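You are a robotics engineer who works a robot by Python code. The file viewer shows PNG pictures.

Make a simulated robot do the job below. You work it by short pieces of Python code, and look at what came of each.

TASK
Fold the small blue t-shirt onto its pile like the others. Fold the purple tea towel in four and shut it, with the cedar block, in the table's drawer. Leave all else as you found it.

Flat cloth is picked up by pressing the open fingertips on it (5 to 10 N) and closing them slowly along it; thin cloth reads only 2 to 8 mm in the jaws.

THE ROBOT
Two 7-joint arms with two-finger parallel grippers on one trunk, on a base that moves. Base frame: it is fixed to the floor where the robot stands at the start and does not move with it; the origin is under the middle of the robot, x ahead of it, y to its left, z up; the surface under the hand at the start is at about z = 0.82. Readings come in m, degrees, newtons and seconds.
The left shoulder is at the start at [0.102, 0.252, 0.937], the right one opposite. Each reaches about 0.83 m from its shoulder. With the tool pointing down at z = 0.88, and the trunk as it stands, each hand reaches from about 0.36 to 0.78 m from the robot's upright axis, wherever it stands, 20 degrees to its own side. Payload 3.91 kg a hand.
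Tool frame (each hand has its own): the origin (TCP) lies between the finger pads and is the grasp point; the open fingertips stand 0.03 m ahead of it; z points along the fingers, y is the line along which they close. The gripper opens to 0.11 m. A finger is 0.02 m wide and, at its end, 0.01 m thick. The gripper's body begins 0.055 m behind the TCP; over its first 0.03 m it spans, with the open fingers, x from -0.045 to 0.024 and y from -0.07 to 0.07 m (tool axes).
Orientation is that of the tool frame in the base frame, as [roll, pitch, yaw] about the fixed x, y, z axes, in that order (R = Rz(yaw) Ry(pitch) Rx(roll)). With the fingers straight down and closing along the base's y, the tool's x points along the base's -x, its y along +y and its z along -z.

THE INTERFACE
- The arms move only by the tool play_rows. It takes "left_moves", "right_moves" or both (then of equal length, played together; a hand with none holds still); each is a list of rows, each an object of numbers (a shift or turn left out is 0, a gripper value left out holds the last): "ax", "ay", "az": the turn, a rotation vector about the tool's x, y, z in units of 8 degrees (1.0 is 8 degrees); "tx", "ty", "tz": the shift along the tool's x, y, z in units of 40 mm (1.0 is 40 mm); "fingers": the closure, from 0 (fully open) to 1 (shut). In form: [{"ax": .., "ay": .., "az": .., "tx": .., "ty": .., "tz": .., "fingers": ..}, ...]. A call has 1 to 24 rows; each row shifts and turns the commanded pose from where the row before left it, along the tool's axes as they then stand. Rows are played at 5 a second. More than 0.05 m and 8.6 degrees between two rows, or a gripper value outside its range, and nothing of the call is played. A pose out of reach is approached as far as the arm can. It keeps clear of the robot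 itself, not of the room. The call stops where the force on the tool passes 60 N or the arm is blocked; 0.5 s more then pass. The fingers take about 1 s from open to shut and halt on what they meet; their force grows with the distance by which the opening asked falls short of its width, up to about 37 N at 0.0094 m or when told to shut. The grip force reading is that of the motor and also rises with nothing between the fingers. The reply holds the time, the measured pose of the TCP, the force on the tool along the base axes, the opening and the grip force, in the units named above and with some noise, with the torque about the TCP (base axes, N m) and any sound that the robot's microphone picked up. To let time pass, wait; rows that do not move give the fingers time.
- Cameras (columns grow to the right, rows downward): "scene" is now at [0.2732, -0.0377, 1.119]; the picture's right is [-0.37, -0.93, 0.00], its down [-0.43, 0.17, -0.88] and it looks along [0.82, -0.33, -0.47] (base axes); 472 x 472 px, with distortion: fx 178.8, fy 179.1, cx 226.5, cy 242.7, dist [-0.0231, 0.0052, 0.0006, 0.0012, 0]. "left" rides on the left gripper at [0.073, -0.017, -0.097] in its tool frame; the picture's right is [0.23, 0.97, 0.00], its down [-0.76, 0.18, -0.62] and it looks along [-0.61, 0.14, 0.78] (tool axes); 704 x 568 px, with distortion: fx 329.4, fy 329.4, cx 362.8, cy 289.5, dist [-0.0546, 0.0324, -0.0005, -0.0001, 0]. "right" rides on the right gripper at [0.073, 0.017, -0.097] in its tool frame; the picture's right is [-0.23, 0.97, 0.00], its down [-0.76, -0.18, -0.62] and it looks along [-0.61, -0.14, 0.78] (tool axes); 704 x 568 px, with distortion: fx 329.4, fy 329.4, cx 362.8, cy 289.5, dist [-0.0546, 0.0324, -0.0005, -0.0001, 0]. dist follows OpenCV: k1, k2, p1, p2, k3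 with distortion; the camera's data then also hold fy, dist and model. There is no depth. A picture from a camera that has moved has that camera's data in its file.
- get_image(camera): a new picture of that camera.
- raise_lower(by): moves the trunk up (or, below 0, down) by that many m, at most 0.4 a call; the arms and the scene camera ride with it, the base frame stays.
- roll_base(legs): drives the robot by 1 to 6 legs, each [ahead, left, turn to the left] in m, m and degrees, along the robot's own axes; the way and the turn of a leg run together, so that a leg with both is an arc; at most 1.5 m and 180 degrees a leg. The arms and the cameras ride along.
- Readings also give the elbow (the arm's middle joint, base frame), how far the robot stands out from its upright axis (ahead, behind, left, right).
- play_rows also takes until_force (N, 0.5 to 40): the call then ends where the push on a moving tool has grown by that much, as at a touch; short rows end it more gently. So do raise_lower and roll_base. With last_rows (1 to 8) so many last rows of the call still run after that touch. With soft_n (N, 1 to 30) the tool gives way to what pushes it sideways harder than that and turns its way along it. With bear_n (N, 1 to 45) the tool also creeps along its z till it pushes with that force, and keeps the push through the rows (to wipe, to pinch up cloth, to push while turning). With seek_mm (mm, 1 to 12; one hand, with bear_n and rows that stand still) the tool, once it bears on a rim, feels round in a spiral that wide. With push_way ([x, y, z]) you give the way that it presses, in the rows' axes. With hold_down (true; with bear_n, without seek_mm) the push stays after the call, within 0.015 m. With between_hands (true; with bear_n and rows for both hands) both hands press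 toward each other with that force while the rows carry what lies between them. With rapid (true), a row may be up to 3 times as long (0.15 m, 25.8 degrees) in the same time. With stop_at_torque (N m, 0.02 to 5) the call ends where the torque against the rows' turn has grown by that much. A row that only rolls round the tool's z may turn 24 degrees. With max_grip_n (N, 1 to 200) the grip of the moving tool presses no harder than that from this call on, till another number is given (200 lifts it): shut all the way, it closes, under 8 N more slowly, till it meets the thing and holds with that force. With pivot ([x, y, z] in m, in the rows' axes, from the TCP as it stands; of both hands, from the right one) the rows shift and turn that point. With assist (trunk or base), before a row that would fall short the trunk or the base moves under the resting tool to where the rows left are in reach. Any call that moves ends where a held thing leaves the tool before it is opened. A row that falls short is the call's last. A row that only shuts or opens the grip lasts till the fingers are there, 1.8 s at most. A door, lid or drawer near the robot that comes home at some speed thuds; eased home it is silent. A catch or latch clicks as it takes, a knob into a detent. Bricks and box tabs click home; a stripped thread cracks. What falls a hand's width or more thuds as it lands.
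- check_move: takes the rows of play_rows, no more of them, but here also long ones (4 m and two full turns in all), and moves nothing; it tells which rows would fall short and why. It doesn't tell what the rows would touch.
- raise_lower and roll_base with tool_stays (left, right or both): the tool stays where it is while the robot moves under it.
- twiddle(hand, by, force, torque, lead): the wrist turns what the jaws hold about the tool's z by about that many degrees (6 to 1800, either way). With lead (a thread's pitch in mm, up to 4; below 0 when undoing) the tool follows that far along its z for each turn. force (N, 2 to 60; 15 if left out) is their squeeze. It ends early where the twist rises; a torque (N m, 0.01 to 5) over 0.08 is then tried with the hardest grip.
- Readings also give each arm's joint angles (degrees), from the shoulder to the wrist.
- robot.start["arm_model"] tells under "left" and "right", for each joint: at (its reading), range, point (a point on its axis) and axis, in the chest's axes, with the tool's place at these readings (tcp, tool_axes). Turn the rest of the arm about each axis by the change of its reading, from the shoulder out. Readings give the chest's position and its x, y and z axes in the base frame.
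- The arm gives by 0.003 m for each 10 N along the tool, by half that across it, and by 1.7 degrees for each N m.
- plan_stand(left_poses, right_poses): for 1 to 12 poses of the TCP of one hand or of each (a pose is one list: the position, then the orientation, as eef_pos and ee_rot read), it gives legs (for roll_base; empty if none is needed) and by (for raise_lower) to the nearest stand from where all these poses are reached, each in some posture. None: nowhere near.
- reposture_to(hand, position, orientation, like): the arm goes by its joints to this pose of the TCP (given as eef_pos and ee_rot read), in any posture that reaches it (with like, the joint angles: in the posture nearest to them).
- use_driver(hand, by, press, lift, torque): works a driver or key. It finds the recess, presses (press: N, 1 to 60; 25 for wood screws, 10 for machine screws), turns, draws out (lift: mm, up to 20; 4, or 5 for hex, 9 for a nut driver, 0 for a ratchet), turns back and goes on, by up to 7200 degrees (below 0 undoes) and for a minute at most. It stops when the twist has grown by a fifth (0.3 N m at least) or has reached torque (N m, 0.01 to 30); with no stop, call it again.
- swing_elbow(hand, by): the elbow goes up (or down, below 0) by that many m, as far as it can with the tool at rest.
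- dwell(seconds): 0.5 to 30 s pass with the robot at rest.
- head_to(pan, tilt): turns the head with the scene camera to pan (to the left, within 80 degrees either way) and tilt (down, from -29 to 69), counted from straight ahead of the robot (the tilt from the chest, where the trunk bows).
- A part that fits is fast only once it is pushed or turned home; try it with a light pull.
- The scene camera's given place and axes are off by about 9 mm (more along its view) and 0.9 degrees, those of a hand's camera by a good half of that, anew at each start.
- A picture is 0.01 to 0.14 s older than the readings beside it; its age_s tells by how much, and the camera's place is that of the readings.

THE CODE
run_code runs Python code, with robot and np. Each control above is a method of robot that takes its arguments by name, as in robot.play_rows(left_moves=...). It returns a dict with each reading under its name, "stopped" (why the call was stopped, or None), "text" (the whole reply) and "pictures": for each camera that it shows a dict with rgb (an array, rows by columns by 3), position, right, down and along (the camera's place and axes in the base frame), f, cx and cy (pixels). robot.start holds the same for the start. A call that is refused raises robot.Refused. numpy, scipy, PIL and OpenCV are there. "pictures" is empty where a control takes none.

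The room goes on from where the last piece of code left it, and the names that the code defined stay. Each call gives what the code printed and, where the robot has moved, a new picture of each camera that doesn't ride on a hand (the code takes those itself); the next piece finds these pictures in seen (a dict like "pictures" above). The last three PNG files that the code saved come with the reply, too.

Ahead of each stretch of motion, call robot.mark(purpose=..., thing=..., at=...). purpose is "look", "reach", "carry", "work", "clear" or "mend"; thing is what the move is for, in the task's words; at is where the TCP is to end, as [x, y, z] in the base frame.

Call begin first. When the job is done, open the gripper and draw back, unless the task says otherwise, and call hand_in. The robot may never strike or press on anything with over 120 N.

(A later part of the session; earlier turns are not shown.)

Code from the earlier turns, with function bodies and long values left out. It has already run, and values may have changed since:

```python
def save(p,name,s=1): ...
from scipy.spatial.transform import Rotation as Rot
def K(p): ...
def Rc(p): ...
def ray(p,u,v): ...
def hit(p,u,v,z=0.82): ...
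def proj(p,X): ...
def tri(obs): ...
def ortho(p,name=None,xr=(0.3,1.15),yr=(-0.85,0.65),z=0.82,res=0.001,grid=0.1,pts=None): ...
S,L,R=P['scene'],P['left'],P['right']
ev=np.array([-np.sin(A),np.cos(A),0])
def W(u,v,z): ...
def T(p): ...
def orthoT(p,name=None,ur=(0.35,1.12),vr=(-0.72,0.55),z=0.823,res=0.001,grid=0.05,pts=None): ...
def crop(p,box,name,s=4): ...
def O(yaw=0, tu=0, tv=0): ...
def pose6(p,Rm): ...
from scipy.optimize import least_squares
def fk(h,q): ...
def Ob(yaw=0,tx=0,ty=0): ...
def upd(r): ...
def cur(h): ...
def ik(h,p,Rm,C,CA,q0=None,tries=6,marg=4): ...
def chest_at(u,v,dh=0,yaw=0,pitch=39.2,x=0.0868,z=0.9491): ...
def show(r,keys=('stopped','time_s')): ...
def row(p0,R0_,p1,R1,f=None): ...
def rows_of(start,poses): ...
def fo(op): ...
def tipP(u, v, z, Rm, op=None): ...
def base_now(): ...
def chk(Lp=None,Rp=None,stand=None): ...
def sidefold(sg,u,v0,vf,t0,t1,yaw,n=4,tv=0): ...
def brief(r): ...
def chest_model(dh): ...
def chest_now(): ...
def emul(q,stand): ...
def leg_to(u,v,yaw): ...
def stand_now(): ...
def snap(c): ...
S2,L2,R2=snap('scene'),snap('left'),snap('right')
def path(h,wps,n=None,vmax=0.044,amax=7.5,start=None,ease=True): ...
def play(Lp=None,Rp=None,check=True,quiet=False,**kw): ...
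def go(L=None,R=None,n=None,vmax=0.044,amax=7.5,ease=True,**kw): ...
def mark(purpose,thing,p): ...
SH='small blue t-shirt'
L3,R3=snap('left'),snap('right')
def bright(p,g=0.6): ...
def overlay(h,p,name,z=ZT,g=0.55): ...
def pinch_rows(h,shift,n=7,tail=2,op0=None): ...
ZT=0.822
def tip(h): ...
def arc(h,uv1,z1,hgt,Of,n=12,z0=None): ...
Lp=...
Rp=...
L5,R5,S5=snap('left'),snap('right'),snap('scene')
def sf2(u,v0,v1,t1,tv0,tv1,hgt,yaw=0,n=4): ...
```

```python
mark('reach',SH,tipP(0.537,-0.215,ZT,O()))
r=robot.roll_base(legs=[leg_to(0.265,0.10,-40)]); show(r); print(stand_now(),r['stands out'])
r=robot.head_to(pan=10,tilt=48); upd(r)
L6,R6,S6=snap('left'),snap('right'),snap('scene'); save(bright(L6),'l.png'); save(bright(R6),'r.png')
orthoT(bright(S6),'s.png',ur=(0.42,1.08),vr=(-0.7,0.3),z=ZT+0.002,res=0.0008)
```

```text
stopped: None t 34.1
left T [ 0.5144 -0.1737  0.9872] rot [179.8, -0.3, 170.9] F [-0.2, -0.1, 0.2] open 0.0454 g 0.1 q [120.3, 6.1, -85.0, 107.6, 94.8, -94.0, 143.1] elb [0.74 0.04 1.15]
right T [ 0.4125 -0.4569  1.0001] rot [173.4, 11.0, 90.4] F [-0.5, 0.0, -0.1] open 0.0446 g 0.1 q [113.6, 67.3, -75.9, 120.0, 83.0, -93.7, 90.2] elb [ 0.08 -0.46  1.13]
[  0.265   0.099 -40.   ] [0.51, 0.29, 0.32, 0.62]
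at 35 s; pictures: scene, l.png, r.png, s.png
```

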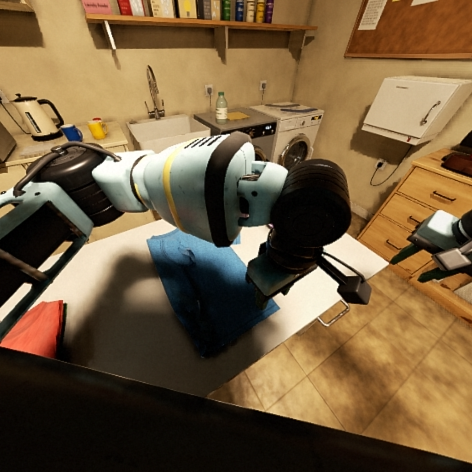

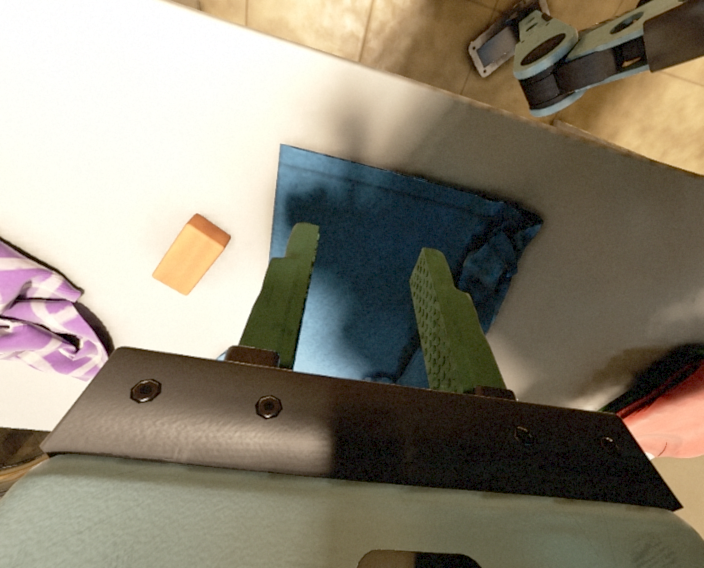

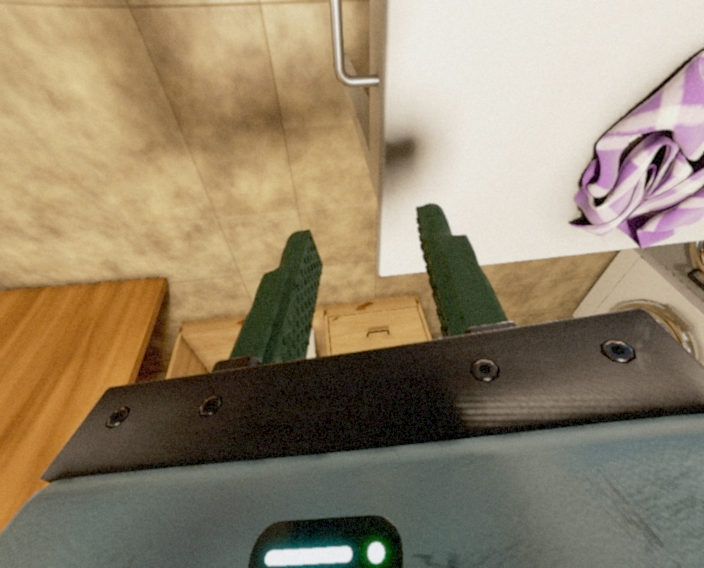

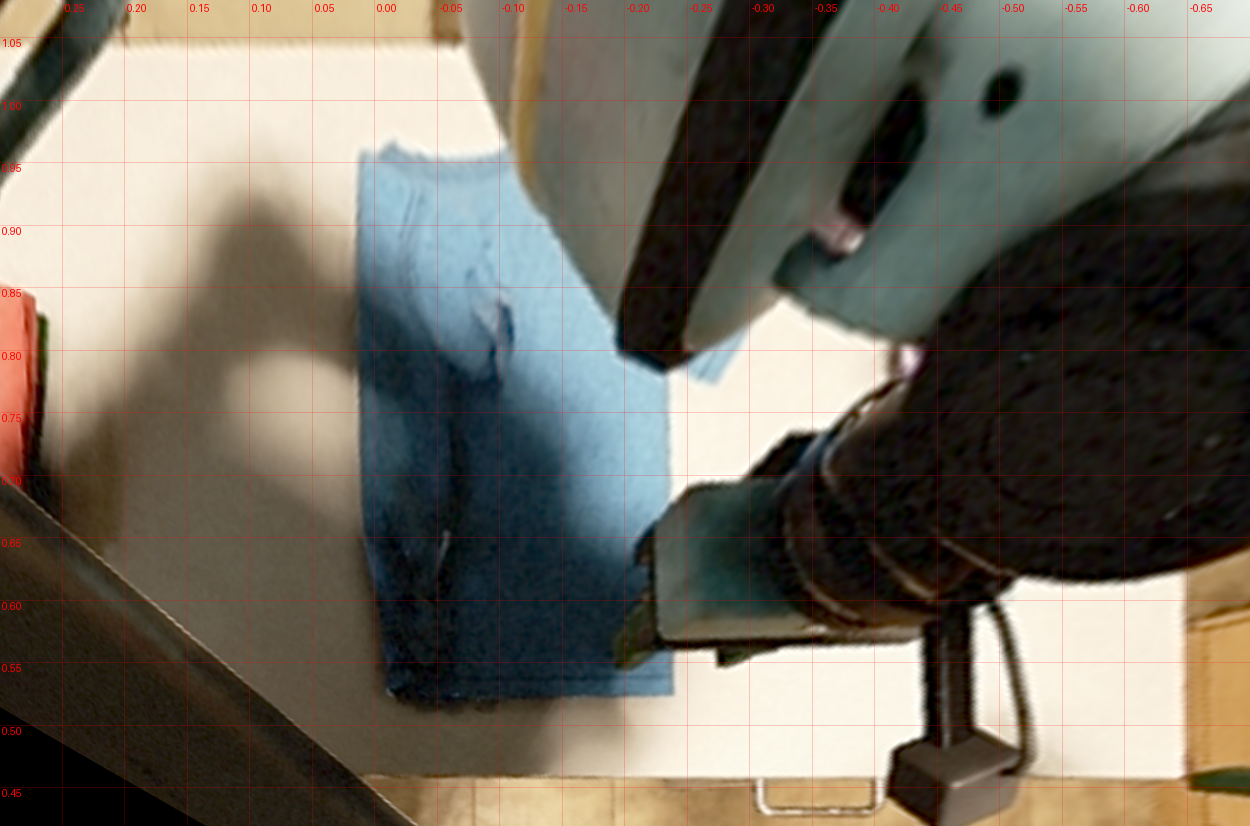

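```python
def corr(p,x):
    q=dict(p); M=Rc(p); M2=Rot.from_rotvec(x[3:]).as_matrix()@M
    q['position']=np.array(p['position'])+M.T@x[:3]; q['right'],q['down'],q['along']=M2; return q
obsL=[(L,577/1.5,310/1.5,0.524,0.092),(L2,503,95,0.524,0.092),(L2,322,299,0.865,0.184),(L2,82,188,0.974,-0.129),(L2,637,289,0.459,0.476),(L2,322,229,0.787,0.092),(L3,447,258,0.524,0.092),(L6,280,144,0.525,-0.239)]
obsR=[(R,689/1.5,325/1.5,0.523,-0.243),(R,154/1.5,268/1.5,0.458,-0.648),(R2,358,164,0.865,-0.336),(R2,429,121,0.775,-0.281),(R2,445,143,0.787,-0.243),(R2,438,277,0.974,-0.129),(R2,486,298,0.974,-0.021),(R2,110,186,1.044,-0.648),(R3,434,186,0.865,0.184),(R3,140,65,0.787,0.092),(R6,379,276,0.458,-0.648)]
CAL={}
for h,obs in(('left',obsL),('right',obsR)):
    def f(x): return np.r_[np.concatenate([(T(hit(corr(p,x),a,b,0.822))[:2]-[u,v])/0.003 for p,a,b,u,v in obs]),x[:3]/0.004,x[3:]/0.01]
    print(np.round(f(np.zeros(6))[:-6].reshape(-1,2)*3,0).tolist())
    s=least_squares(f,np.zeros(6)); CAL[h]=s.x; print(h,np.round(s.x[:3]*1000,1),np.round(np.degrees(s.x[3:]),2),np.round(s.fun[:-6].reshape(-1,2)*3,0).tolist())
```

```text
[[2.0, -0.0], [4.0, 4.0], [-1.0, 2.0], [1.0, -1.0], [10.0, -5.0], [-6.0, 4.0], [-9.0, -3.0], [-2.0, 3.0]]
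left [-6.5  0.4 -3.1] [-0.1  -0.73 -0.01] [[2.0, -3.0], [3.0, 1.0], [-2.0, 1.0], [1.0, -1.0], [4.0, -1.0], [-5.0, 3.0], [-5.0, -2.0], [-2.0, -1.0]]
[[-6.0, 6.0], [-4.0, 11.0], [-12.0, 5.0], [-11.0, 6.0], [-10.0, 2.0], [-10.0, 4.0], [-10.0, 2.0], [-5.0, 8.0], [-12.0, -0.0], [-9.0, 7.0], [-1.0, 9.0]]
right [-0.   6.6  2.4] [-0.07  0.75 -0.05] [[2.0, 1.0], [1.0, 2.0], [-3.0, 2.0], [-2.0, 5.0], [-1.0, 0.0], [-0.0, 1.0], [0.0, -2.0], [4.0, 0.0], [-3.0, -3.0], [-3.0, 1.0], [-7.0, 1.0]]
at 35 s; pictures: none, as the robot has not moved
```

```python
def campose_tool(h):
    # tool pose belonging to picture L3/R3
    return {'left':(W(0.5643,0.0778,0.8729),Rot.from_euler('xyz',[-180,-0.1,-100.5],degrees=True).as_matrix(),0.0446),'right':(W(0.8464,0.1481,0.8711),Rot.from_euler('xyz',[-179.8,21.9,169.5],degrees=True).as_matrix(),0.0454)}[h]
FT={'left':(L3,[(457,335),(645,374)]),'right':(R3,[(452,345),(645,306)])}
for h,obs in(('left',obsL),('right',obsR)):
    pos,Rm,op=campose_tool(h); pf,px=FT[h]
    tips=np.array([pos+Rm@np.array([0.007,s*(op/2+0.004),0.03]) for s in(-1,1)])
    def f(x): return np.r_[np.concatenate([(T(hit(corr(p,x),a,b,0.822))[:2]-[u,v])/0.004 for p,a,b,u,v in obs]),(proj(corr(pf,x),tips)-np.array(px)/1.5).ravel()/3,x[:3]/0.004,x[3:]/0.01]
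    s=least_squares(f,np.zeros(6)); CAL[h]=s.x; print(h,np.round(s.x[:3]*1000,1),np.round(np.degrees(s.x[3:]),2),np.round(s.fun[:-10].reshape(-1,2)*4,0).tolist(),np.round(s.fun[-10:-6]*3,1))
def snap(c):
    p=robot.get_image(camera=c)['pictures'][c]
    return corr(p,CAL[c]) if c in CAL else p
print('hem R',T(hit(corr(L6,CAL['left']),280,144,ZT)),'sleeve R',T(hit(corr(R5,CAL['right']),266/1.3,233/1.3,ZT)))
print('knee dir',T(hit(corr(L6,CAL['left']),545,112,0.5)),T(hit(corr(L6,CAL['left']),545,112,0.6)),T(hit(corr(L6,CAL['left']),545,112,0.7)))
```

```text
left [-2.2 -3.8 -1.5] [ 0.38 -0.35  0.04] [[-0.0, -2.0], [3.0, 2.0], [-2.0, 2.0], [-1.0, -0.0], [6.0, -3.0], [-7.0, 4.0], [-7.0, -6.0], [-4.0, 2.0]] [ 5.5 -1.  -3.2 -2.6]
right [-0.4  5.1  3.3] [0.08 0.69 0.01] [[1.0, 1.0], [2.0, 3.0], [-3.0, 2.0], [-2.0, 5.0], [-1.0, -0.0], [-0.0, 1.0], [0.0, -2.0], [5.0, 2.0], [-4.0, -4.0], [-3.0, 2.0], [-7.0, 1.0]] [ 2.9  0.1 -2.6 -0.6]
hem R [ 0.5209264  -0.23695495  0.822     ] sleeve R [ 0.85815021 -0.32944738  0.822     ]
knee dir [0.46260645 0.12010632 0.5       ] [0.45861292 0.06600177 0.6       ] [0.45461939 0.01189722 0.7       ]
at 35 s; pictures: none, as the robot has not moved
```

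```python
crop(L6,(440,0,704,150),'s.png',5); crop(L5,(500,0,704,140),'l.png',5)
b,hh=base_now(); Rz=Rot.from_euler('z',-hh).as_matrix(); Lc=corr(L6,CAL['left'])
for uv in((548,48),(545,112),(490,50),(660,35),(620,20)):
    o,d=ray(Lc,*uv); o=Rz@(o-b); d=Rz@d
    print(uv,[np.round(o+d*(y-o[1])/d[1],3).tolist() for y in(-0.06,0,0.06)])
```

```text
(548, 48) [[0.257, -0.06, 0.904], [0.184, 0.0, 0.703], [0.111, 0.06, 0.503]]
(545, 112) [[0.284, -0.06, 0.961], [0.241, 0.0, 0.825], [0.198, 0.06, 0.689]]
(490, 50) [[0.263, -0.06, 0.838], [0.196, 0.0, 0.564], [0.129, 0.06, 0.291]]
(660, 35) [[0.25, -0.06, 0.96], [0.168, 0.0, 0.822], [0.087, 0.06, 0.683]]
(620, 20) [[0.242, -0.06, 0.928], [0.153, 0.0, 0.754], [0.063, 0.06, 0.581]]
at 35 s; pictures: s.png, l.png
```

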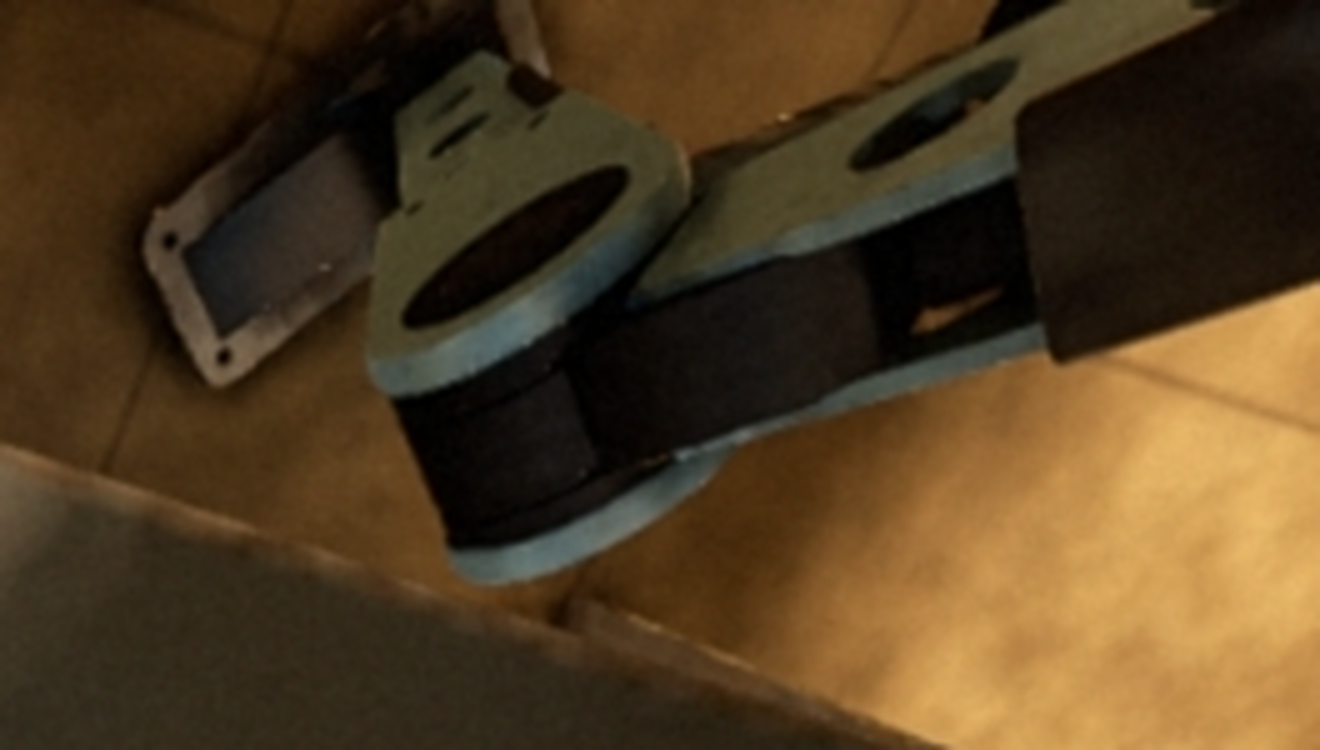

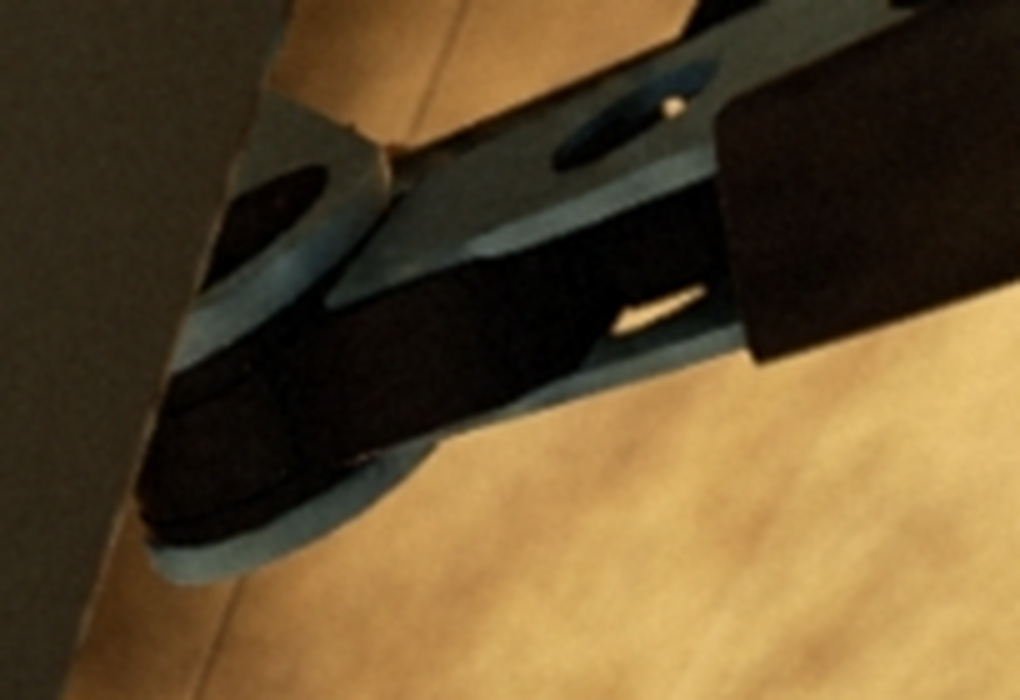

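```python
gl=tipP(0.860,-0.299,ZT+0.02,O(0,0,-22),0.03); gr=tipP(0.537,-0.217,ZT+0.018,O(0),0.03)
mark('reach',SH,gl)
r=go(L=[tipP(0.75,-0.25,ZT+0.11,O(0,0,-14),0.036),gl],R=[tipP(0.47,-0.33,ZT+0.11,O(-35,0,0),0.036),gl and gr])
L7,R7=snap('left'),snap('right'); overlay('left',L7,'l.png');overlay('right',R7,'r.png')
```

```text
stopped: None t 38.9
left T [ 0.8487 -0.2997  0.8706] rot [-179.9, 22.1, 169.6] F [0.2, 0.4, 0.1] open 0.0302 g 0.0 q [111.3, -5.4, -98.6, 33.4, 71.3, -77.1, 83.2] elb [ 0.69 -0.01  1.09]
right T [ 0.5361 -0.2178  0.8704] rot [-180.0, 0.1, 169.5] F [-0.2, 0.0, -0.5] open 0.0317 g 0.1 q [103.7, 26.6, -88.2, 114.7, 77.2, -91.1, 47.9] elb [ 0.31 -0.43  1.06]
at 39 s; pictures: scene, l.png, r.png
```

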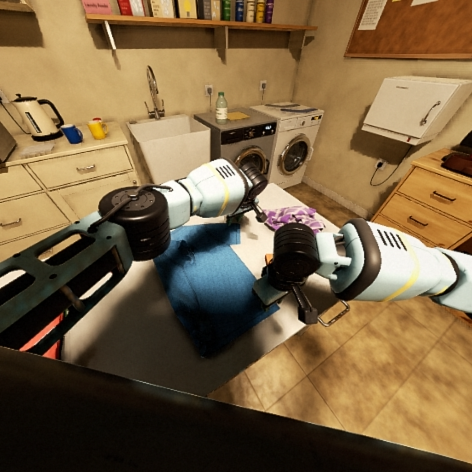

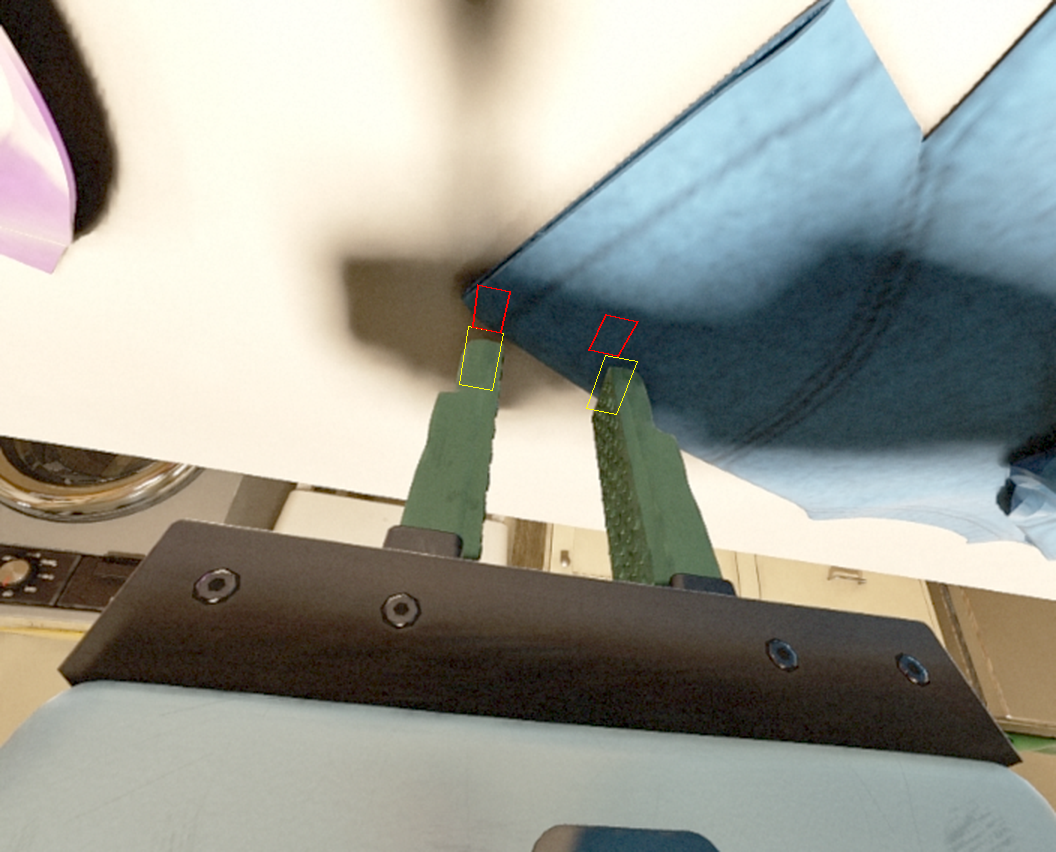

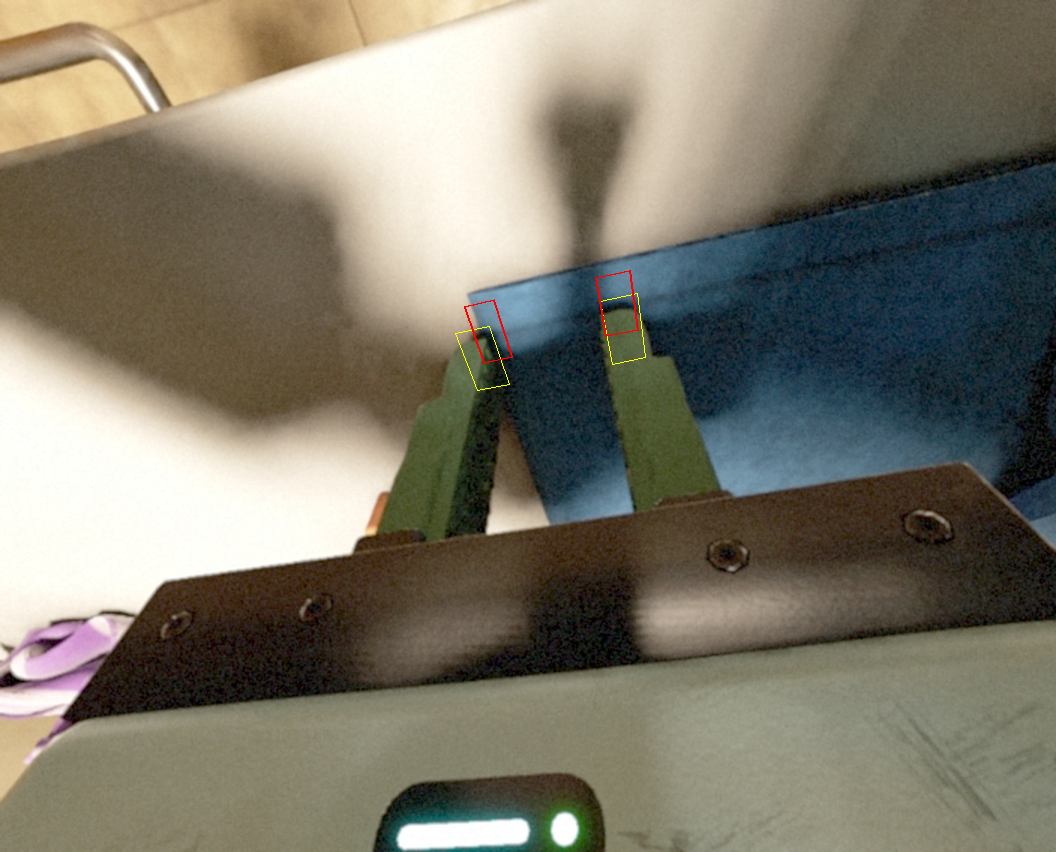

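```python
gl=tipP(0.858,-0.298,ZT+0.005,O(0,0,-22)); gr=tipP(0.537,-0.216,ZT+0.003,O(0))
go(L=[gl],R=[gr],n=2,quiet=True)
mark('work',SH,tipP(0.537,-0.134,ZT+0.014,O(0,-42)))
r=robot.play_rows(left_moves=[{}]*4+pinch_rows('left',ev*0.012,5),right_moves=[{}]*4+pinch_rows('right',ev*0.013,5),bear_n=7); show(r)
L8,R8=snap('left'),snap('right'); save(bright(L8),'l.png'); save(bright(R8),'r.png'); print(tip('left'),tip('right'))
```

```text
stopped: None t 42.5
left T [ 0.8477 -0.2878  0.853 ] rot [-179.8, 21.8, 169.5] F [-0.5, -1.7, 7.3] open 0.0018 g 29.1 q [110.2, -1.7, -98.6, 39.8, 69.8, -76.7, 86.3] elb [0.7  0.01 1.09]
right T [ 0.537  -0.2031  0.8524] rot [-179.9, 0.1, 169.7] F [-1.1, -1.8, 6.3] open 0.0036 g 37.0 q [102.8, 24.5, -90.5, 114.2, 75.2, -89.6, 49.8] elb [ 0.32 -0.42  1.05]
left_mean force [-0.64, -1.45, 6.87]
right_mean force [-0.36, -2.33, 7.63]
[ 0.85882134 -0.28792981  0.82514559] [ 0.53703786 -0.20315276  0.82240009]
at 43 s; pictures: scene, l.png, r.png
```

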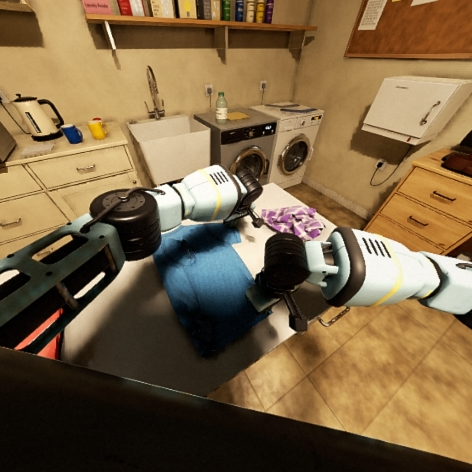

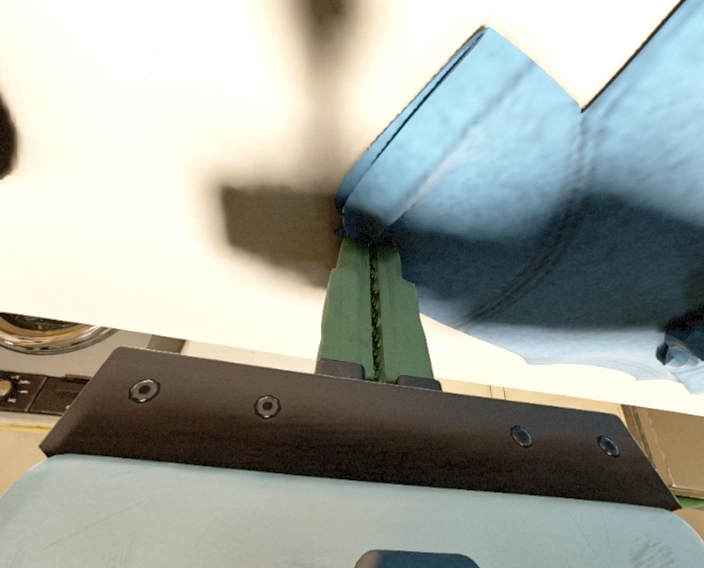

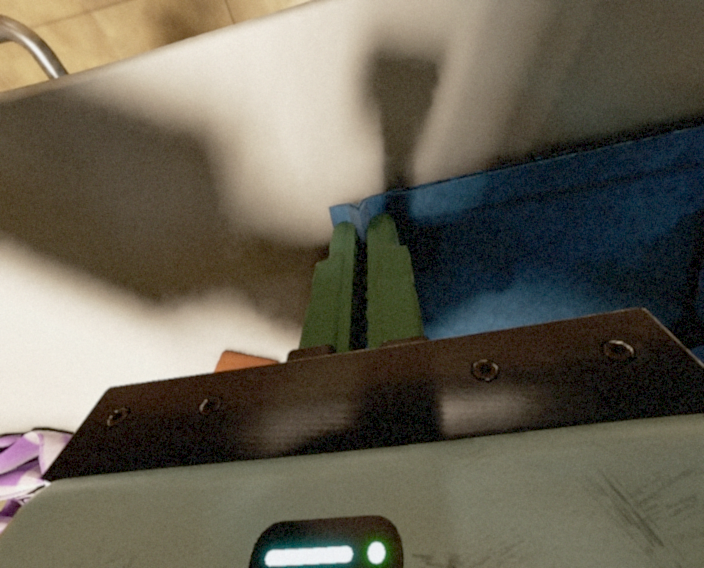

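```python
Lp=arc('left',(0.858,-0.052),ZT+0.022,0.09,lambda w:O(0,-44*w,-22*(1-0.5*w)))
Rp=arc('right',(0.537,-0.134),ZT+0.012,0.03,lambda w:O(0,-42*w))
r=play(Lp,Rp)
L8,R8=snap('left'),snap('right'); save(bright(L8),'l.png',1.3); save(bright(R8),'r.png',1.3)
orthoT(bright(L8),'s.png',ur=(0.7,1.02),vr=(-0.3,0.1),z=ZT+0.005,res=0.0006)
```

```text
stopped: None t 45.6
left T [ 0.8534 -0.0292  0.8626] rot [-136.4, 11.3, 169.7] F [0.4, 0.2, 0.2] open 0.0018 g 28.7 q [97.5, 69.8, -90.7, 113.6, 65.8, -31.0, 87.5] elb [0.77 0.39 1.08]
right T [ 0.5369 -0.1131  0.8539] rot [-138.2, -0.1, 169.7] F [-0.5, 0.1, 0.7] open 0.0032 g 37.4 q [118.7, -14.5, -115.0, 106.1, 78.2, -106.6, 82.0] elb [ 0.47 -0.26  1.13]
at 46 s; pictures: scene, l.png, r.png, s.png
```

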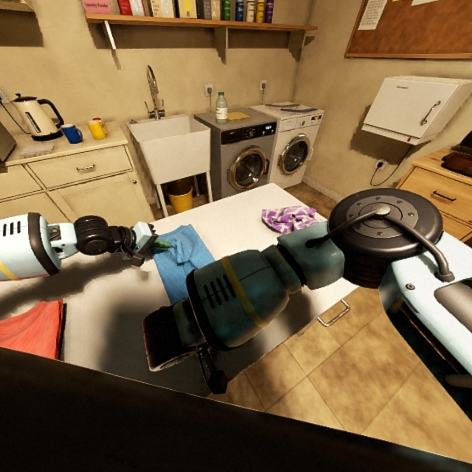

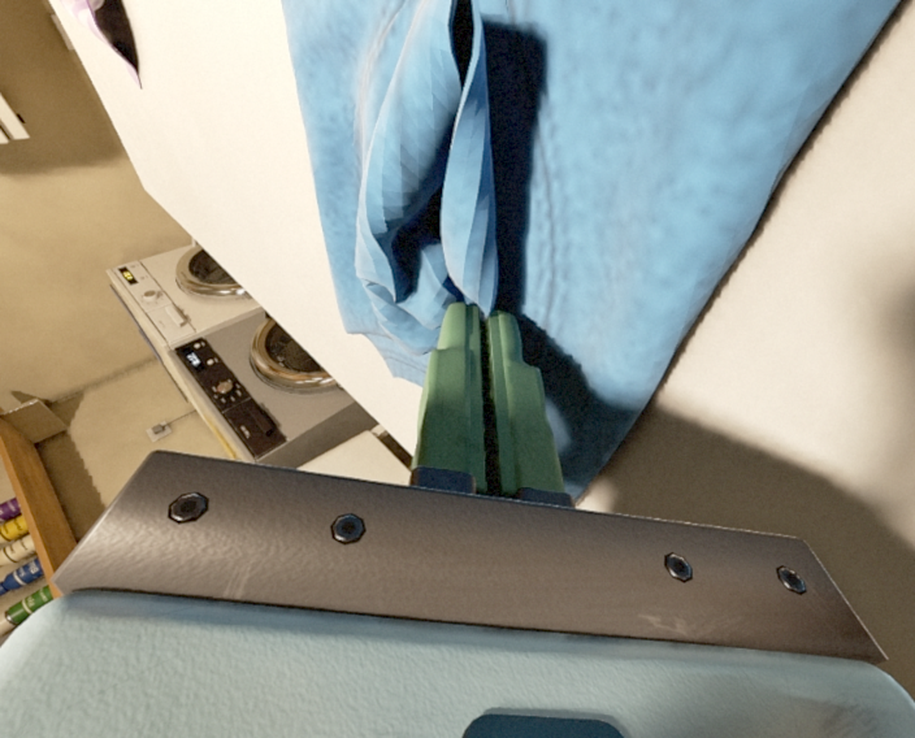

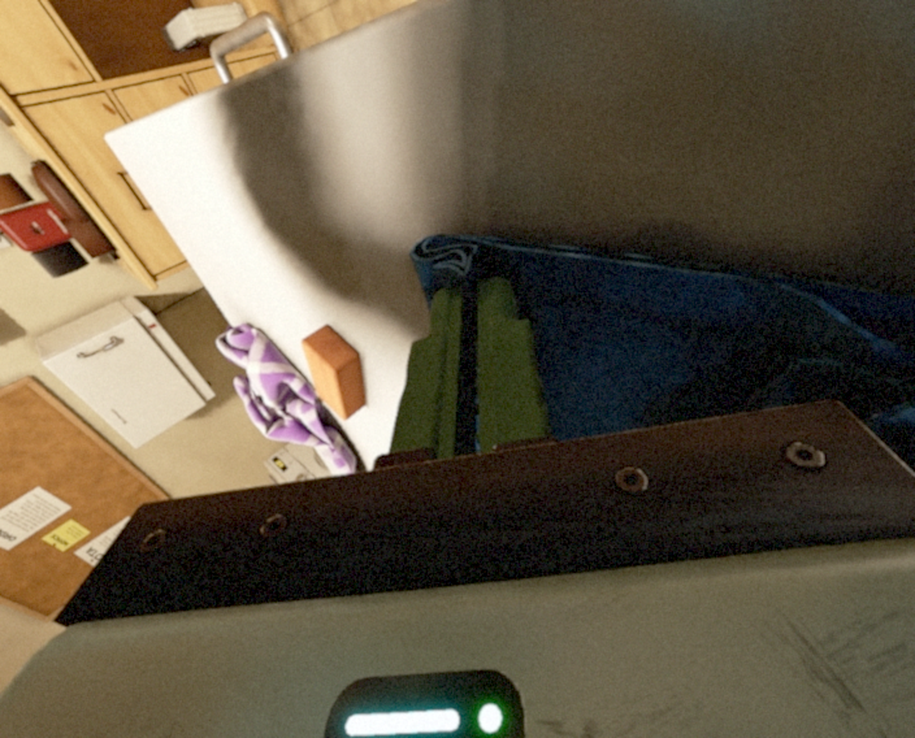

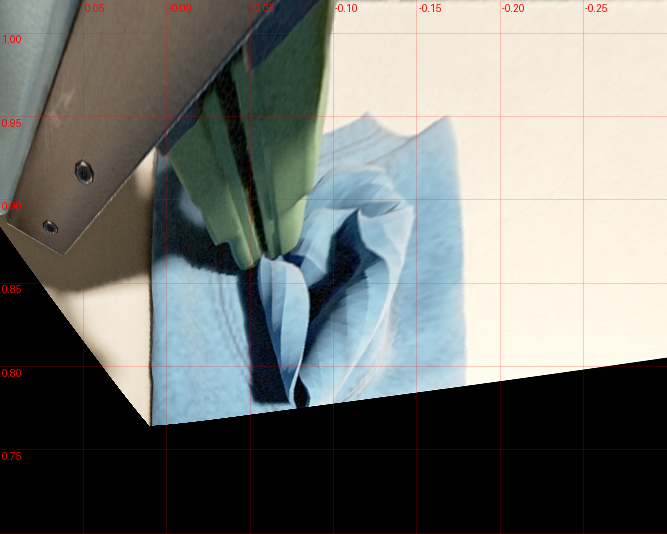

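```python
crop(bright(R8,0.45),(290,160,450,280),'s.png',7)
for z in(0.005,0.01): print(T(hit(R8,413/1.3,255/1.3,ZT+z)),T(hit(R8,428/1.3,305/1.3,ZT+z)))
print(T(hit(R8,440/1.3,235/1.3,ZT)),T(hit(R8,700/1.3,268/1.3,ZT)))
orthoT(bright(snap('scene')),'l.png',ur=(0.5,1.02),vr=(-0.3,0.1),z=ZT+0.005,res=0.0008)
```

```text
[ 0.52641926 -0.16635199  0.827     ] [ 0.54844942 -0.16766027  0.827     ]
[ 0.52320758 -0.15904041  0.832     ] [ 0.54399426 -0.16027485  0.832     ]
[ 0.51984966 -0.15377285  0.822     ] [ 0.52057321 -0.06699025  0.822     ]
at 46 s; pictures: s.png, l.png
```

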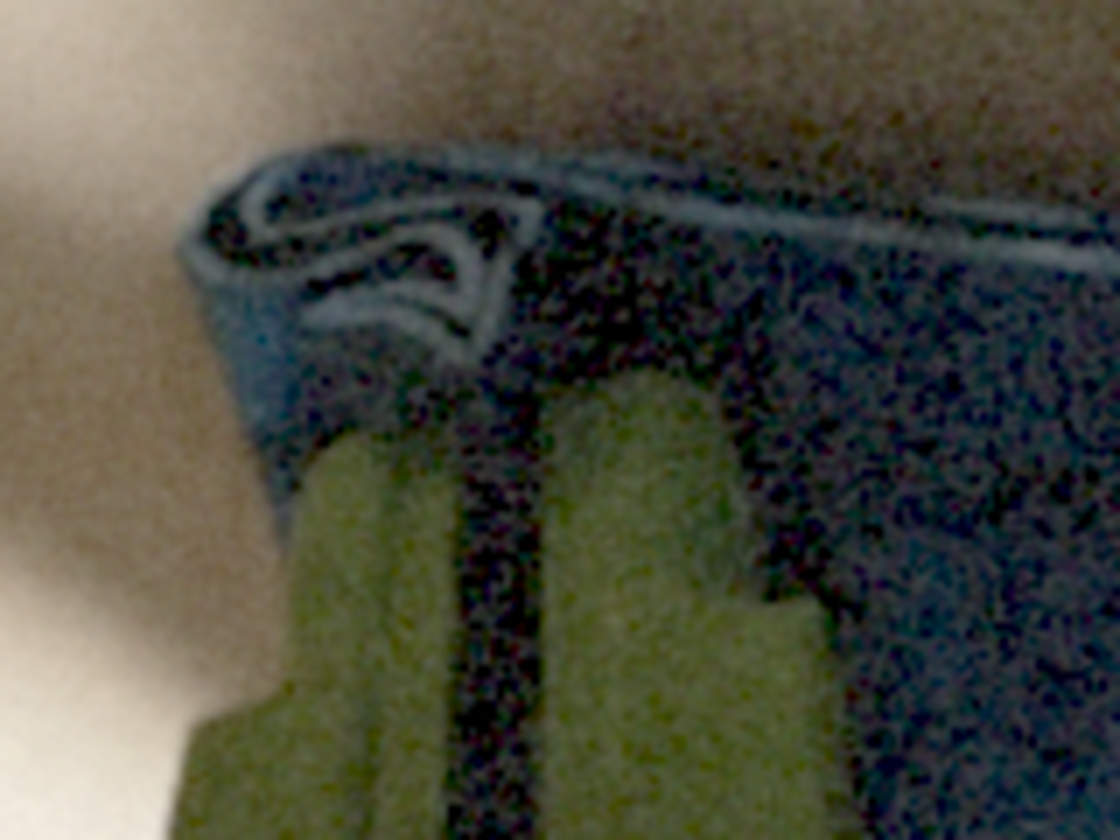

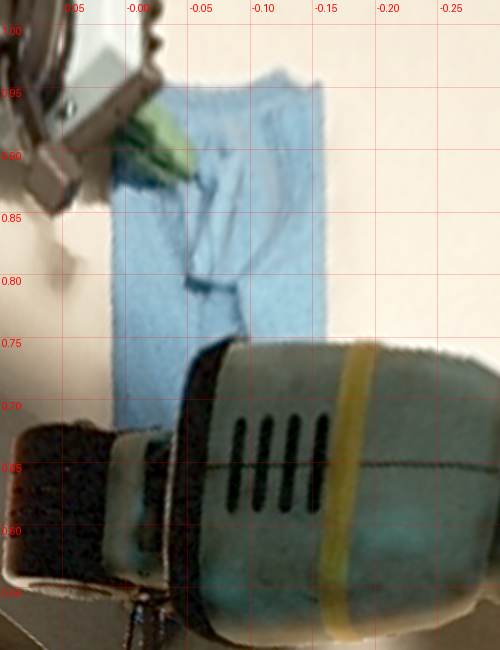

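```python
mark('clear',SH,tipP(0.58,-0.25,ZT+0.16,O(0)))
Lp=[tipP(0.858,-0.047,ZT+0.022,O(0,-44,-11),0.013),tipP(0.858,-0.044,ZT+0.026,O(0,-44,-11),0.022),tipP(0.858,-0.035,ZT+0.034,O(0,-44,-11),0.03),tipP(0.858,-0.018,ZT+0.052,O(0,-40,-11),0.036),tipP(0.858,0.005,ZT+0.08,O(0,-32,-11),0.036),tipP(0.858,0.02,ZT+0.11,O(0,-24,-9),0.036),tipP(0.858,0.03,ZT+0.135,O(0,-16,-7),0.036),tipP(0.858,0.035,ZT+0.15,O(0,-8,-5),0.036),tipP(0.858,0.035,ZT+0.155,O(0,0,-3),0.036)]
Rp=[tipP(0.537,-0.134,ZT+0.014,O(0,-42),0.013),tipP(0.537,-0.134,ZT+0.018,O(0,-42),0.022),tipP(0.537,-0.126,ZT+0.028,O(0,-41),0.028),tipP(0.537,-0.116,ZT+0.046,O(0,-35),0.036),tipP(0.54,-0.118,ZT+0.075,O(0,-27),0.036),tipP(0.545,-0.14,ZT+0.105,O(0,-19),0.036),tipP(0.555,-0.175,ZT+0.13,O(0,-11),0.036),tipP(0.565,-0.21,ZT+0.15,O(0,-4),0.036),tipP(0.57,-0.23,ZT+0.155,O(0,0),0.036)]
r=play(Lp,Rp)
L9,R9,S9=snap('left'),snap('right'),snap('scene'); save(bright(L9),'l.png'); save(bright(R9),'r.png')
orthoT(bright(S9),'s.png',ur=(0.45,1.02),vr=(-0.4,0.1),z=ZT+0.005,res=0.0006)
```

```text
stopped: None t 48.2
left T [0.857  0.0356 1.0066] rot [-179.6, 2.8, 169.8] F [0.1, 0.2, -0.2] open 0.036 g 0.0 q [124.0, 60.5, -87.7, 106.5, 92.8, -96.4, 86.2] elb [0.8  0.34 1.16]
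right T [ 0.57   -0.2298  1.0066] rot [-179.8, 0.2, 169.7] F [-0.2, 0.1, 0.0] open 0.036 g 0.1 q [128.2, 23.6, -91.6, 107.0, 100.2, -89.7, 43.2] elb [ 0.33 -0.42  1.19]
at 48 s; pictures: scene, l.png, r.png, s.png
```

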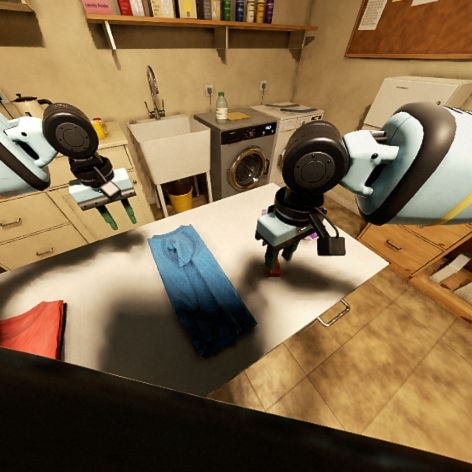

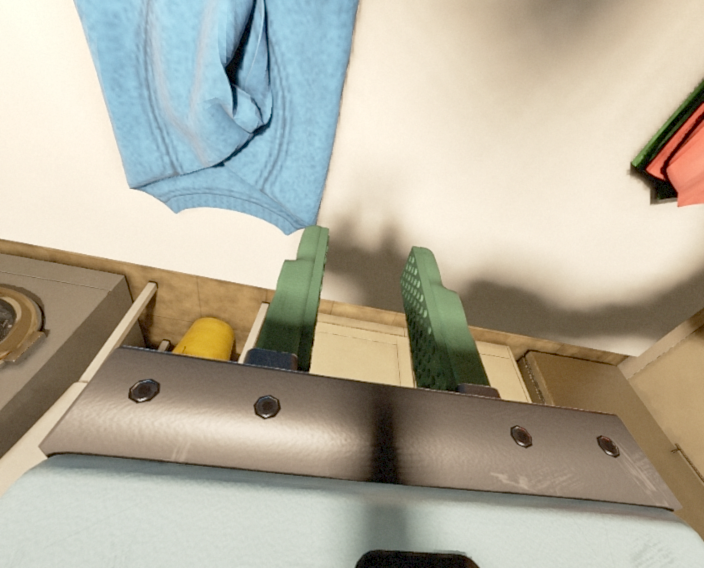

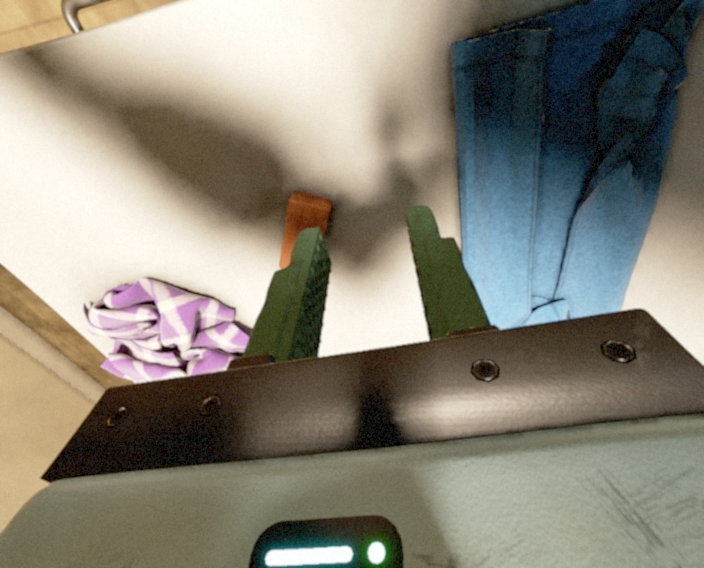

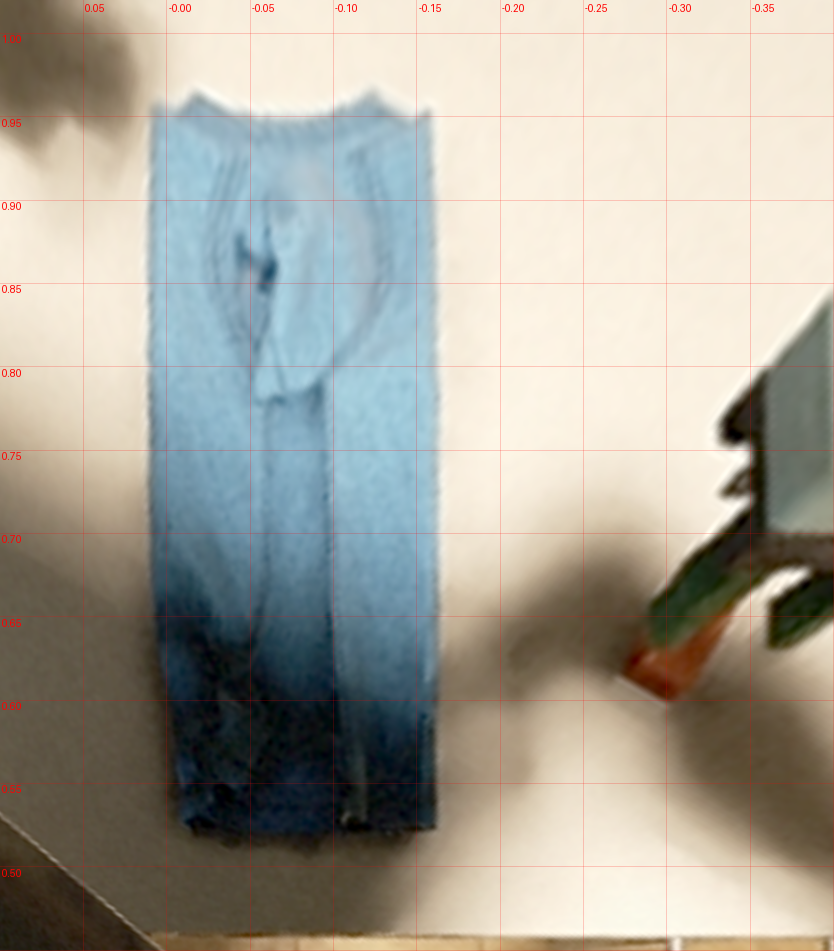

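```python
def hf(sg,v,lean):
    yaw=-90*sg; o=lambda tv:O(yaw,-lean*sg,tv)
    a=[tipP(0.923,v,ZT+0.06,o(0)),tipP(0.923,v,ZT,o(0)),tipP(0.82,v,ZT+0.115,o(-10))]
    b=[tipP(0.65,v,ZT+0.115,o(-10)),tipP(0.562,v,ZT+0.02,o(-42)),tipP(0.50,v,ZT+0.10,o(-20))]
    return a,b
for ub in(0.25,0.27):
  for lean in(0,8,15):
    la,lb=hf(1,-0.008,lean); ra,rb=hf(-1,-0.145,lean)
    print(ub,lean,brief(chk(la,ra,(ub,-0.076,0,0.2))),'|',brief(chk(lb,rb,(ub-0.17,-0.076,0,0.2))))
```

```text
0.25 0 l[2|the arm is stretched|0.03,0.0] r[2|the arm is stretched|0.028,0.0] | OK every row is in reach
0.25 8 OK every row is in reach | OK every row is in reach
0.25 15 OK every row is in reach | OK every row is in reach
0.27 0 OK every row is in reach | OK every row is in reach
0.27 8 OK every row is in reach | OK every row is in reach
0.27 15 OK every row is in reach | OK every row is in reach
at 48 s; pictures: scene
```

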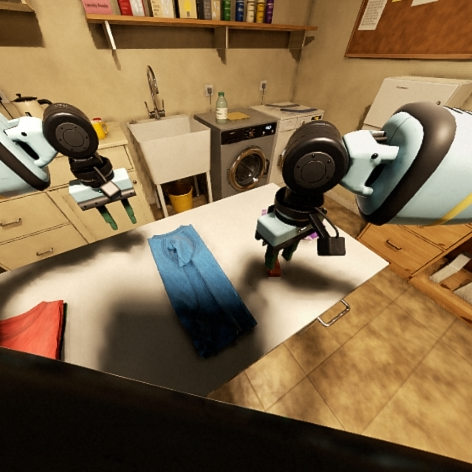

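```python
oL=lambda tv=0:O(-90,-6,tv); oR=lambda tv=0:O(90,6,tv)
gl=tipP(0.921,-0.011,ZT+0.024,oL(),0.034); gr=tipP(0.919,-0.141,ZT+0.024,oR(),0.034)
mark('reach',SH,gl)
r=robot.roll_base(legs=[leg_to(0.265,-0.076,0)]); upd(r); print(r['stopped'],stand_now())
r=robot.head_to(pan=0,tilt=48); upd(r)
r=go(L=[tipP(0.89,0.04,ZT+0.10,O(-60,-6,0)),gl],R=[tipP(0.88,-0.15,ZT+0.10,O(75,6,0)),gr])
L7,R7=snap('left'),snap('right'); overlay('left',L7,'l.png',ZT+0.004,0.9);overlay('right',R7,'r.png',ZT+0.004,0.9)
```

```text
None [ 0.27  -0.078  0.5  ]
stopped: None t 56.9
left T [ 0.921  -0.0065  0.876 ] rot [-180.0, 5.9, 79.8] F [-0.1, 0.6, -0.3] open 0.0328 g 0.2 q [109.6, 5.6, -87.2, 44.7, 87.9, -82.4, -51.8] elb [0.66 0.18 1.09]
right T [ 0.918  -0.1442  0.8757] rot [-179.9, 6.1, -100.5] F [0.1, 0.2, 0.3] open 0.036 g 0.0 q [111.6, 8.0, -92.6, 48.5, 92.7, -79.8, -49.3] elb [ 0.67 -0.34  1.1 ]
at 57 s; pictures: scene, l.png, r.png
```

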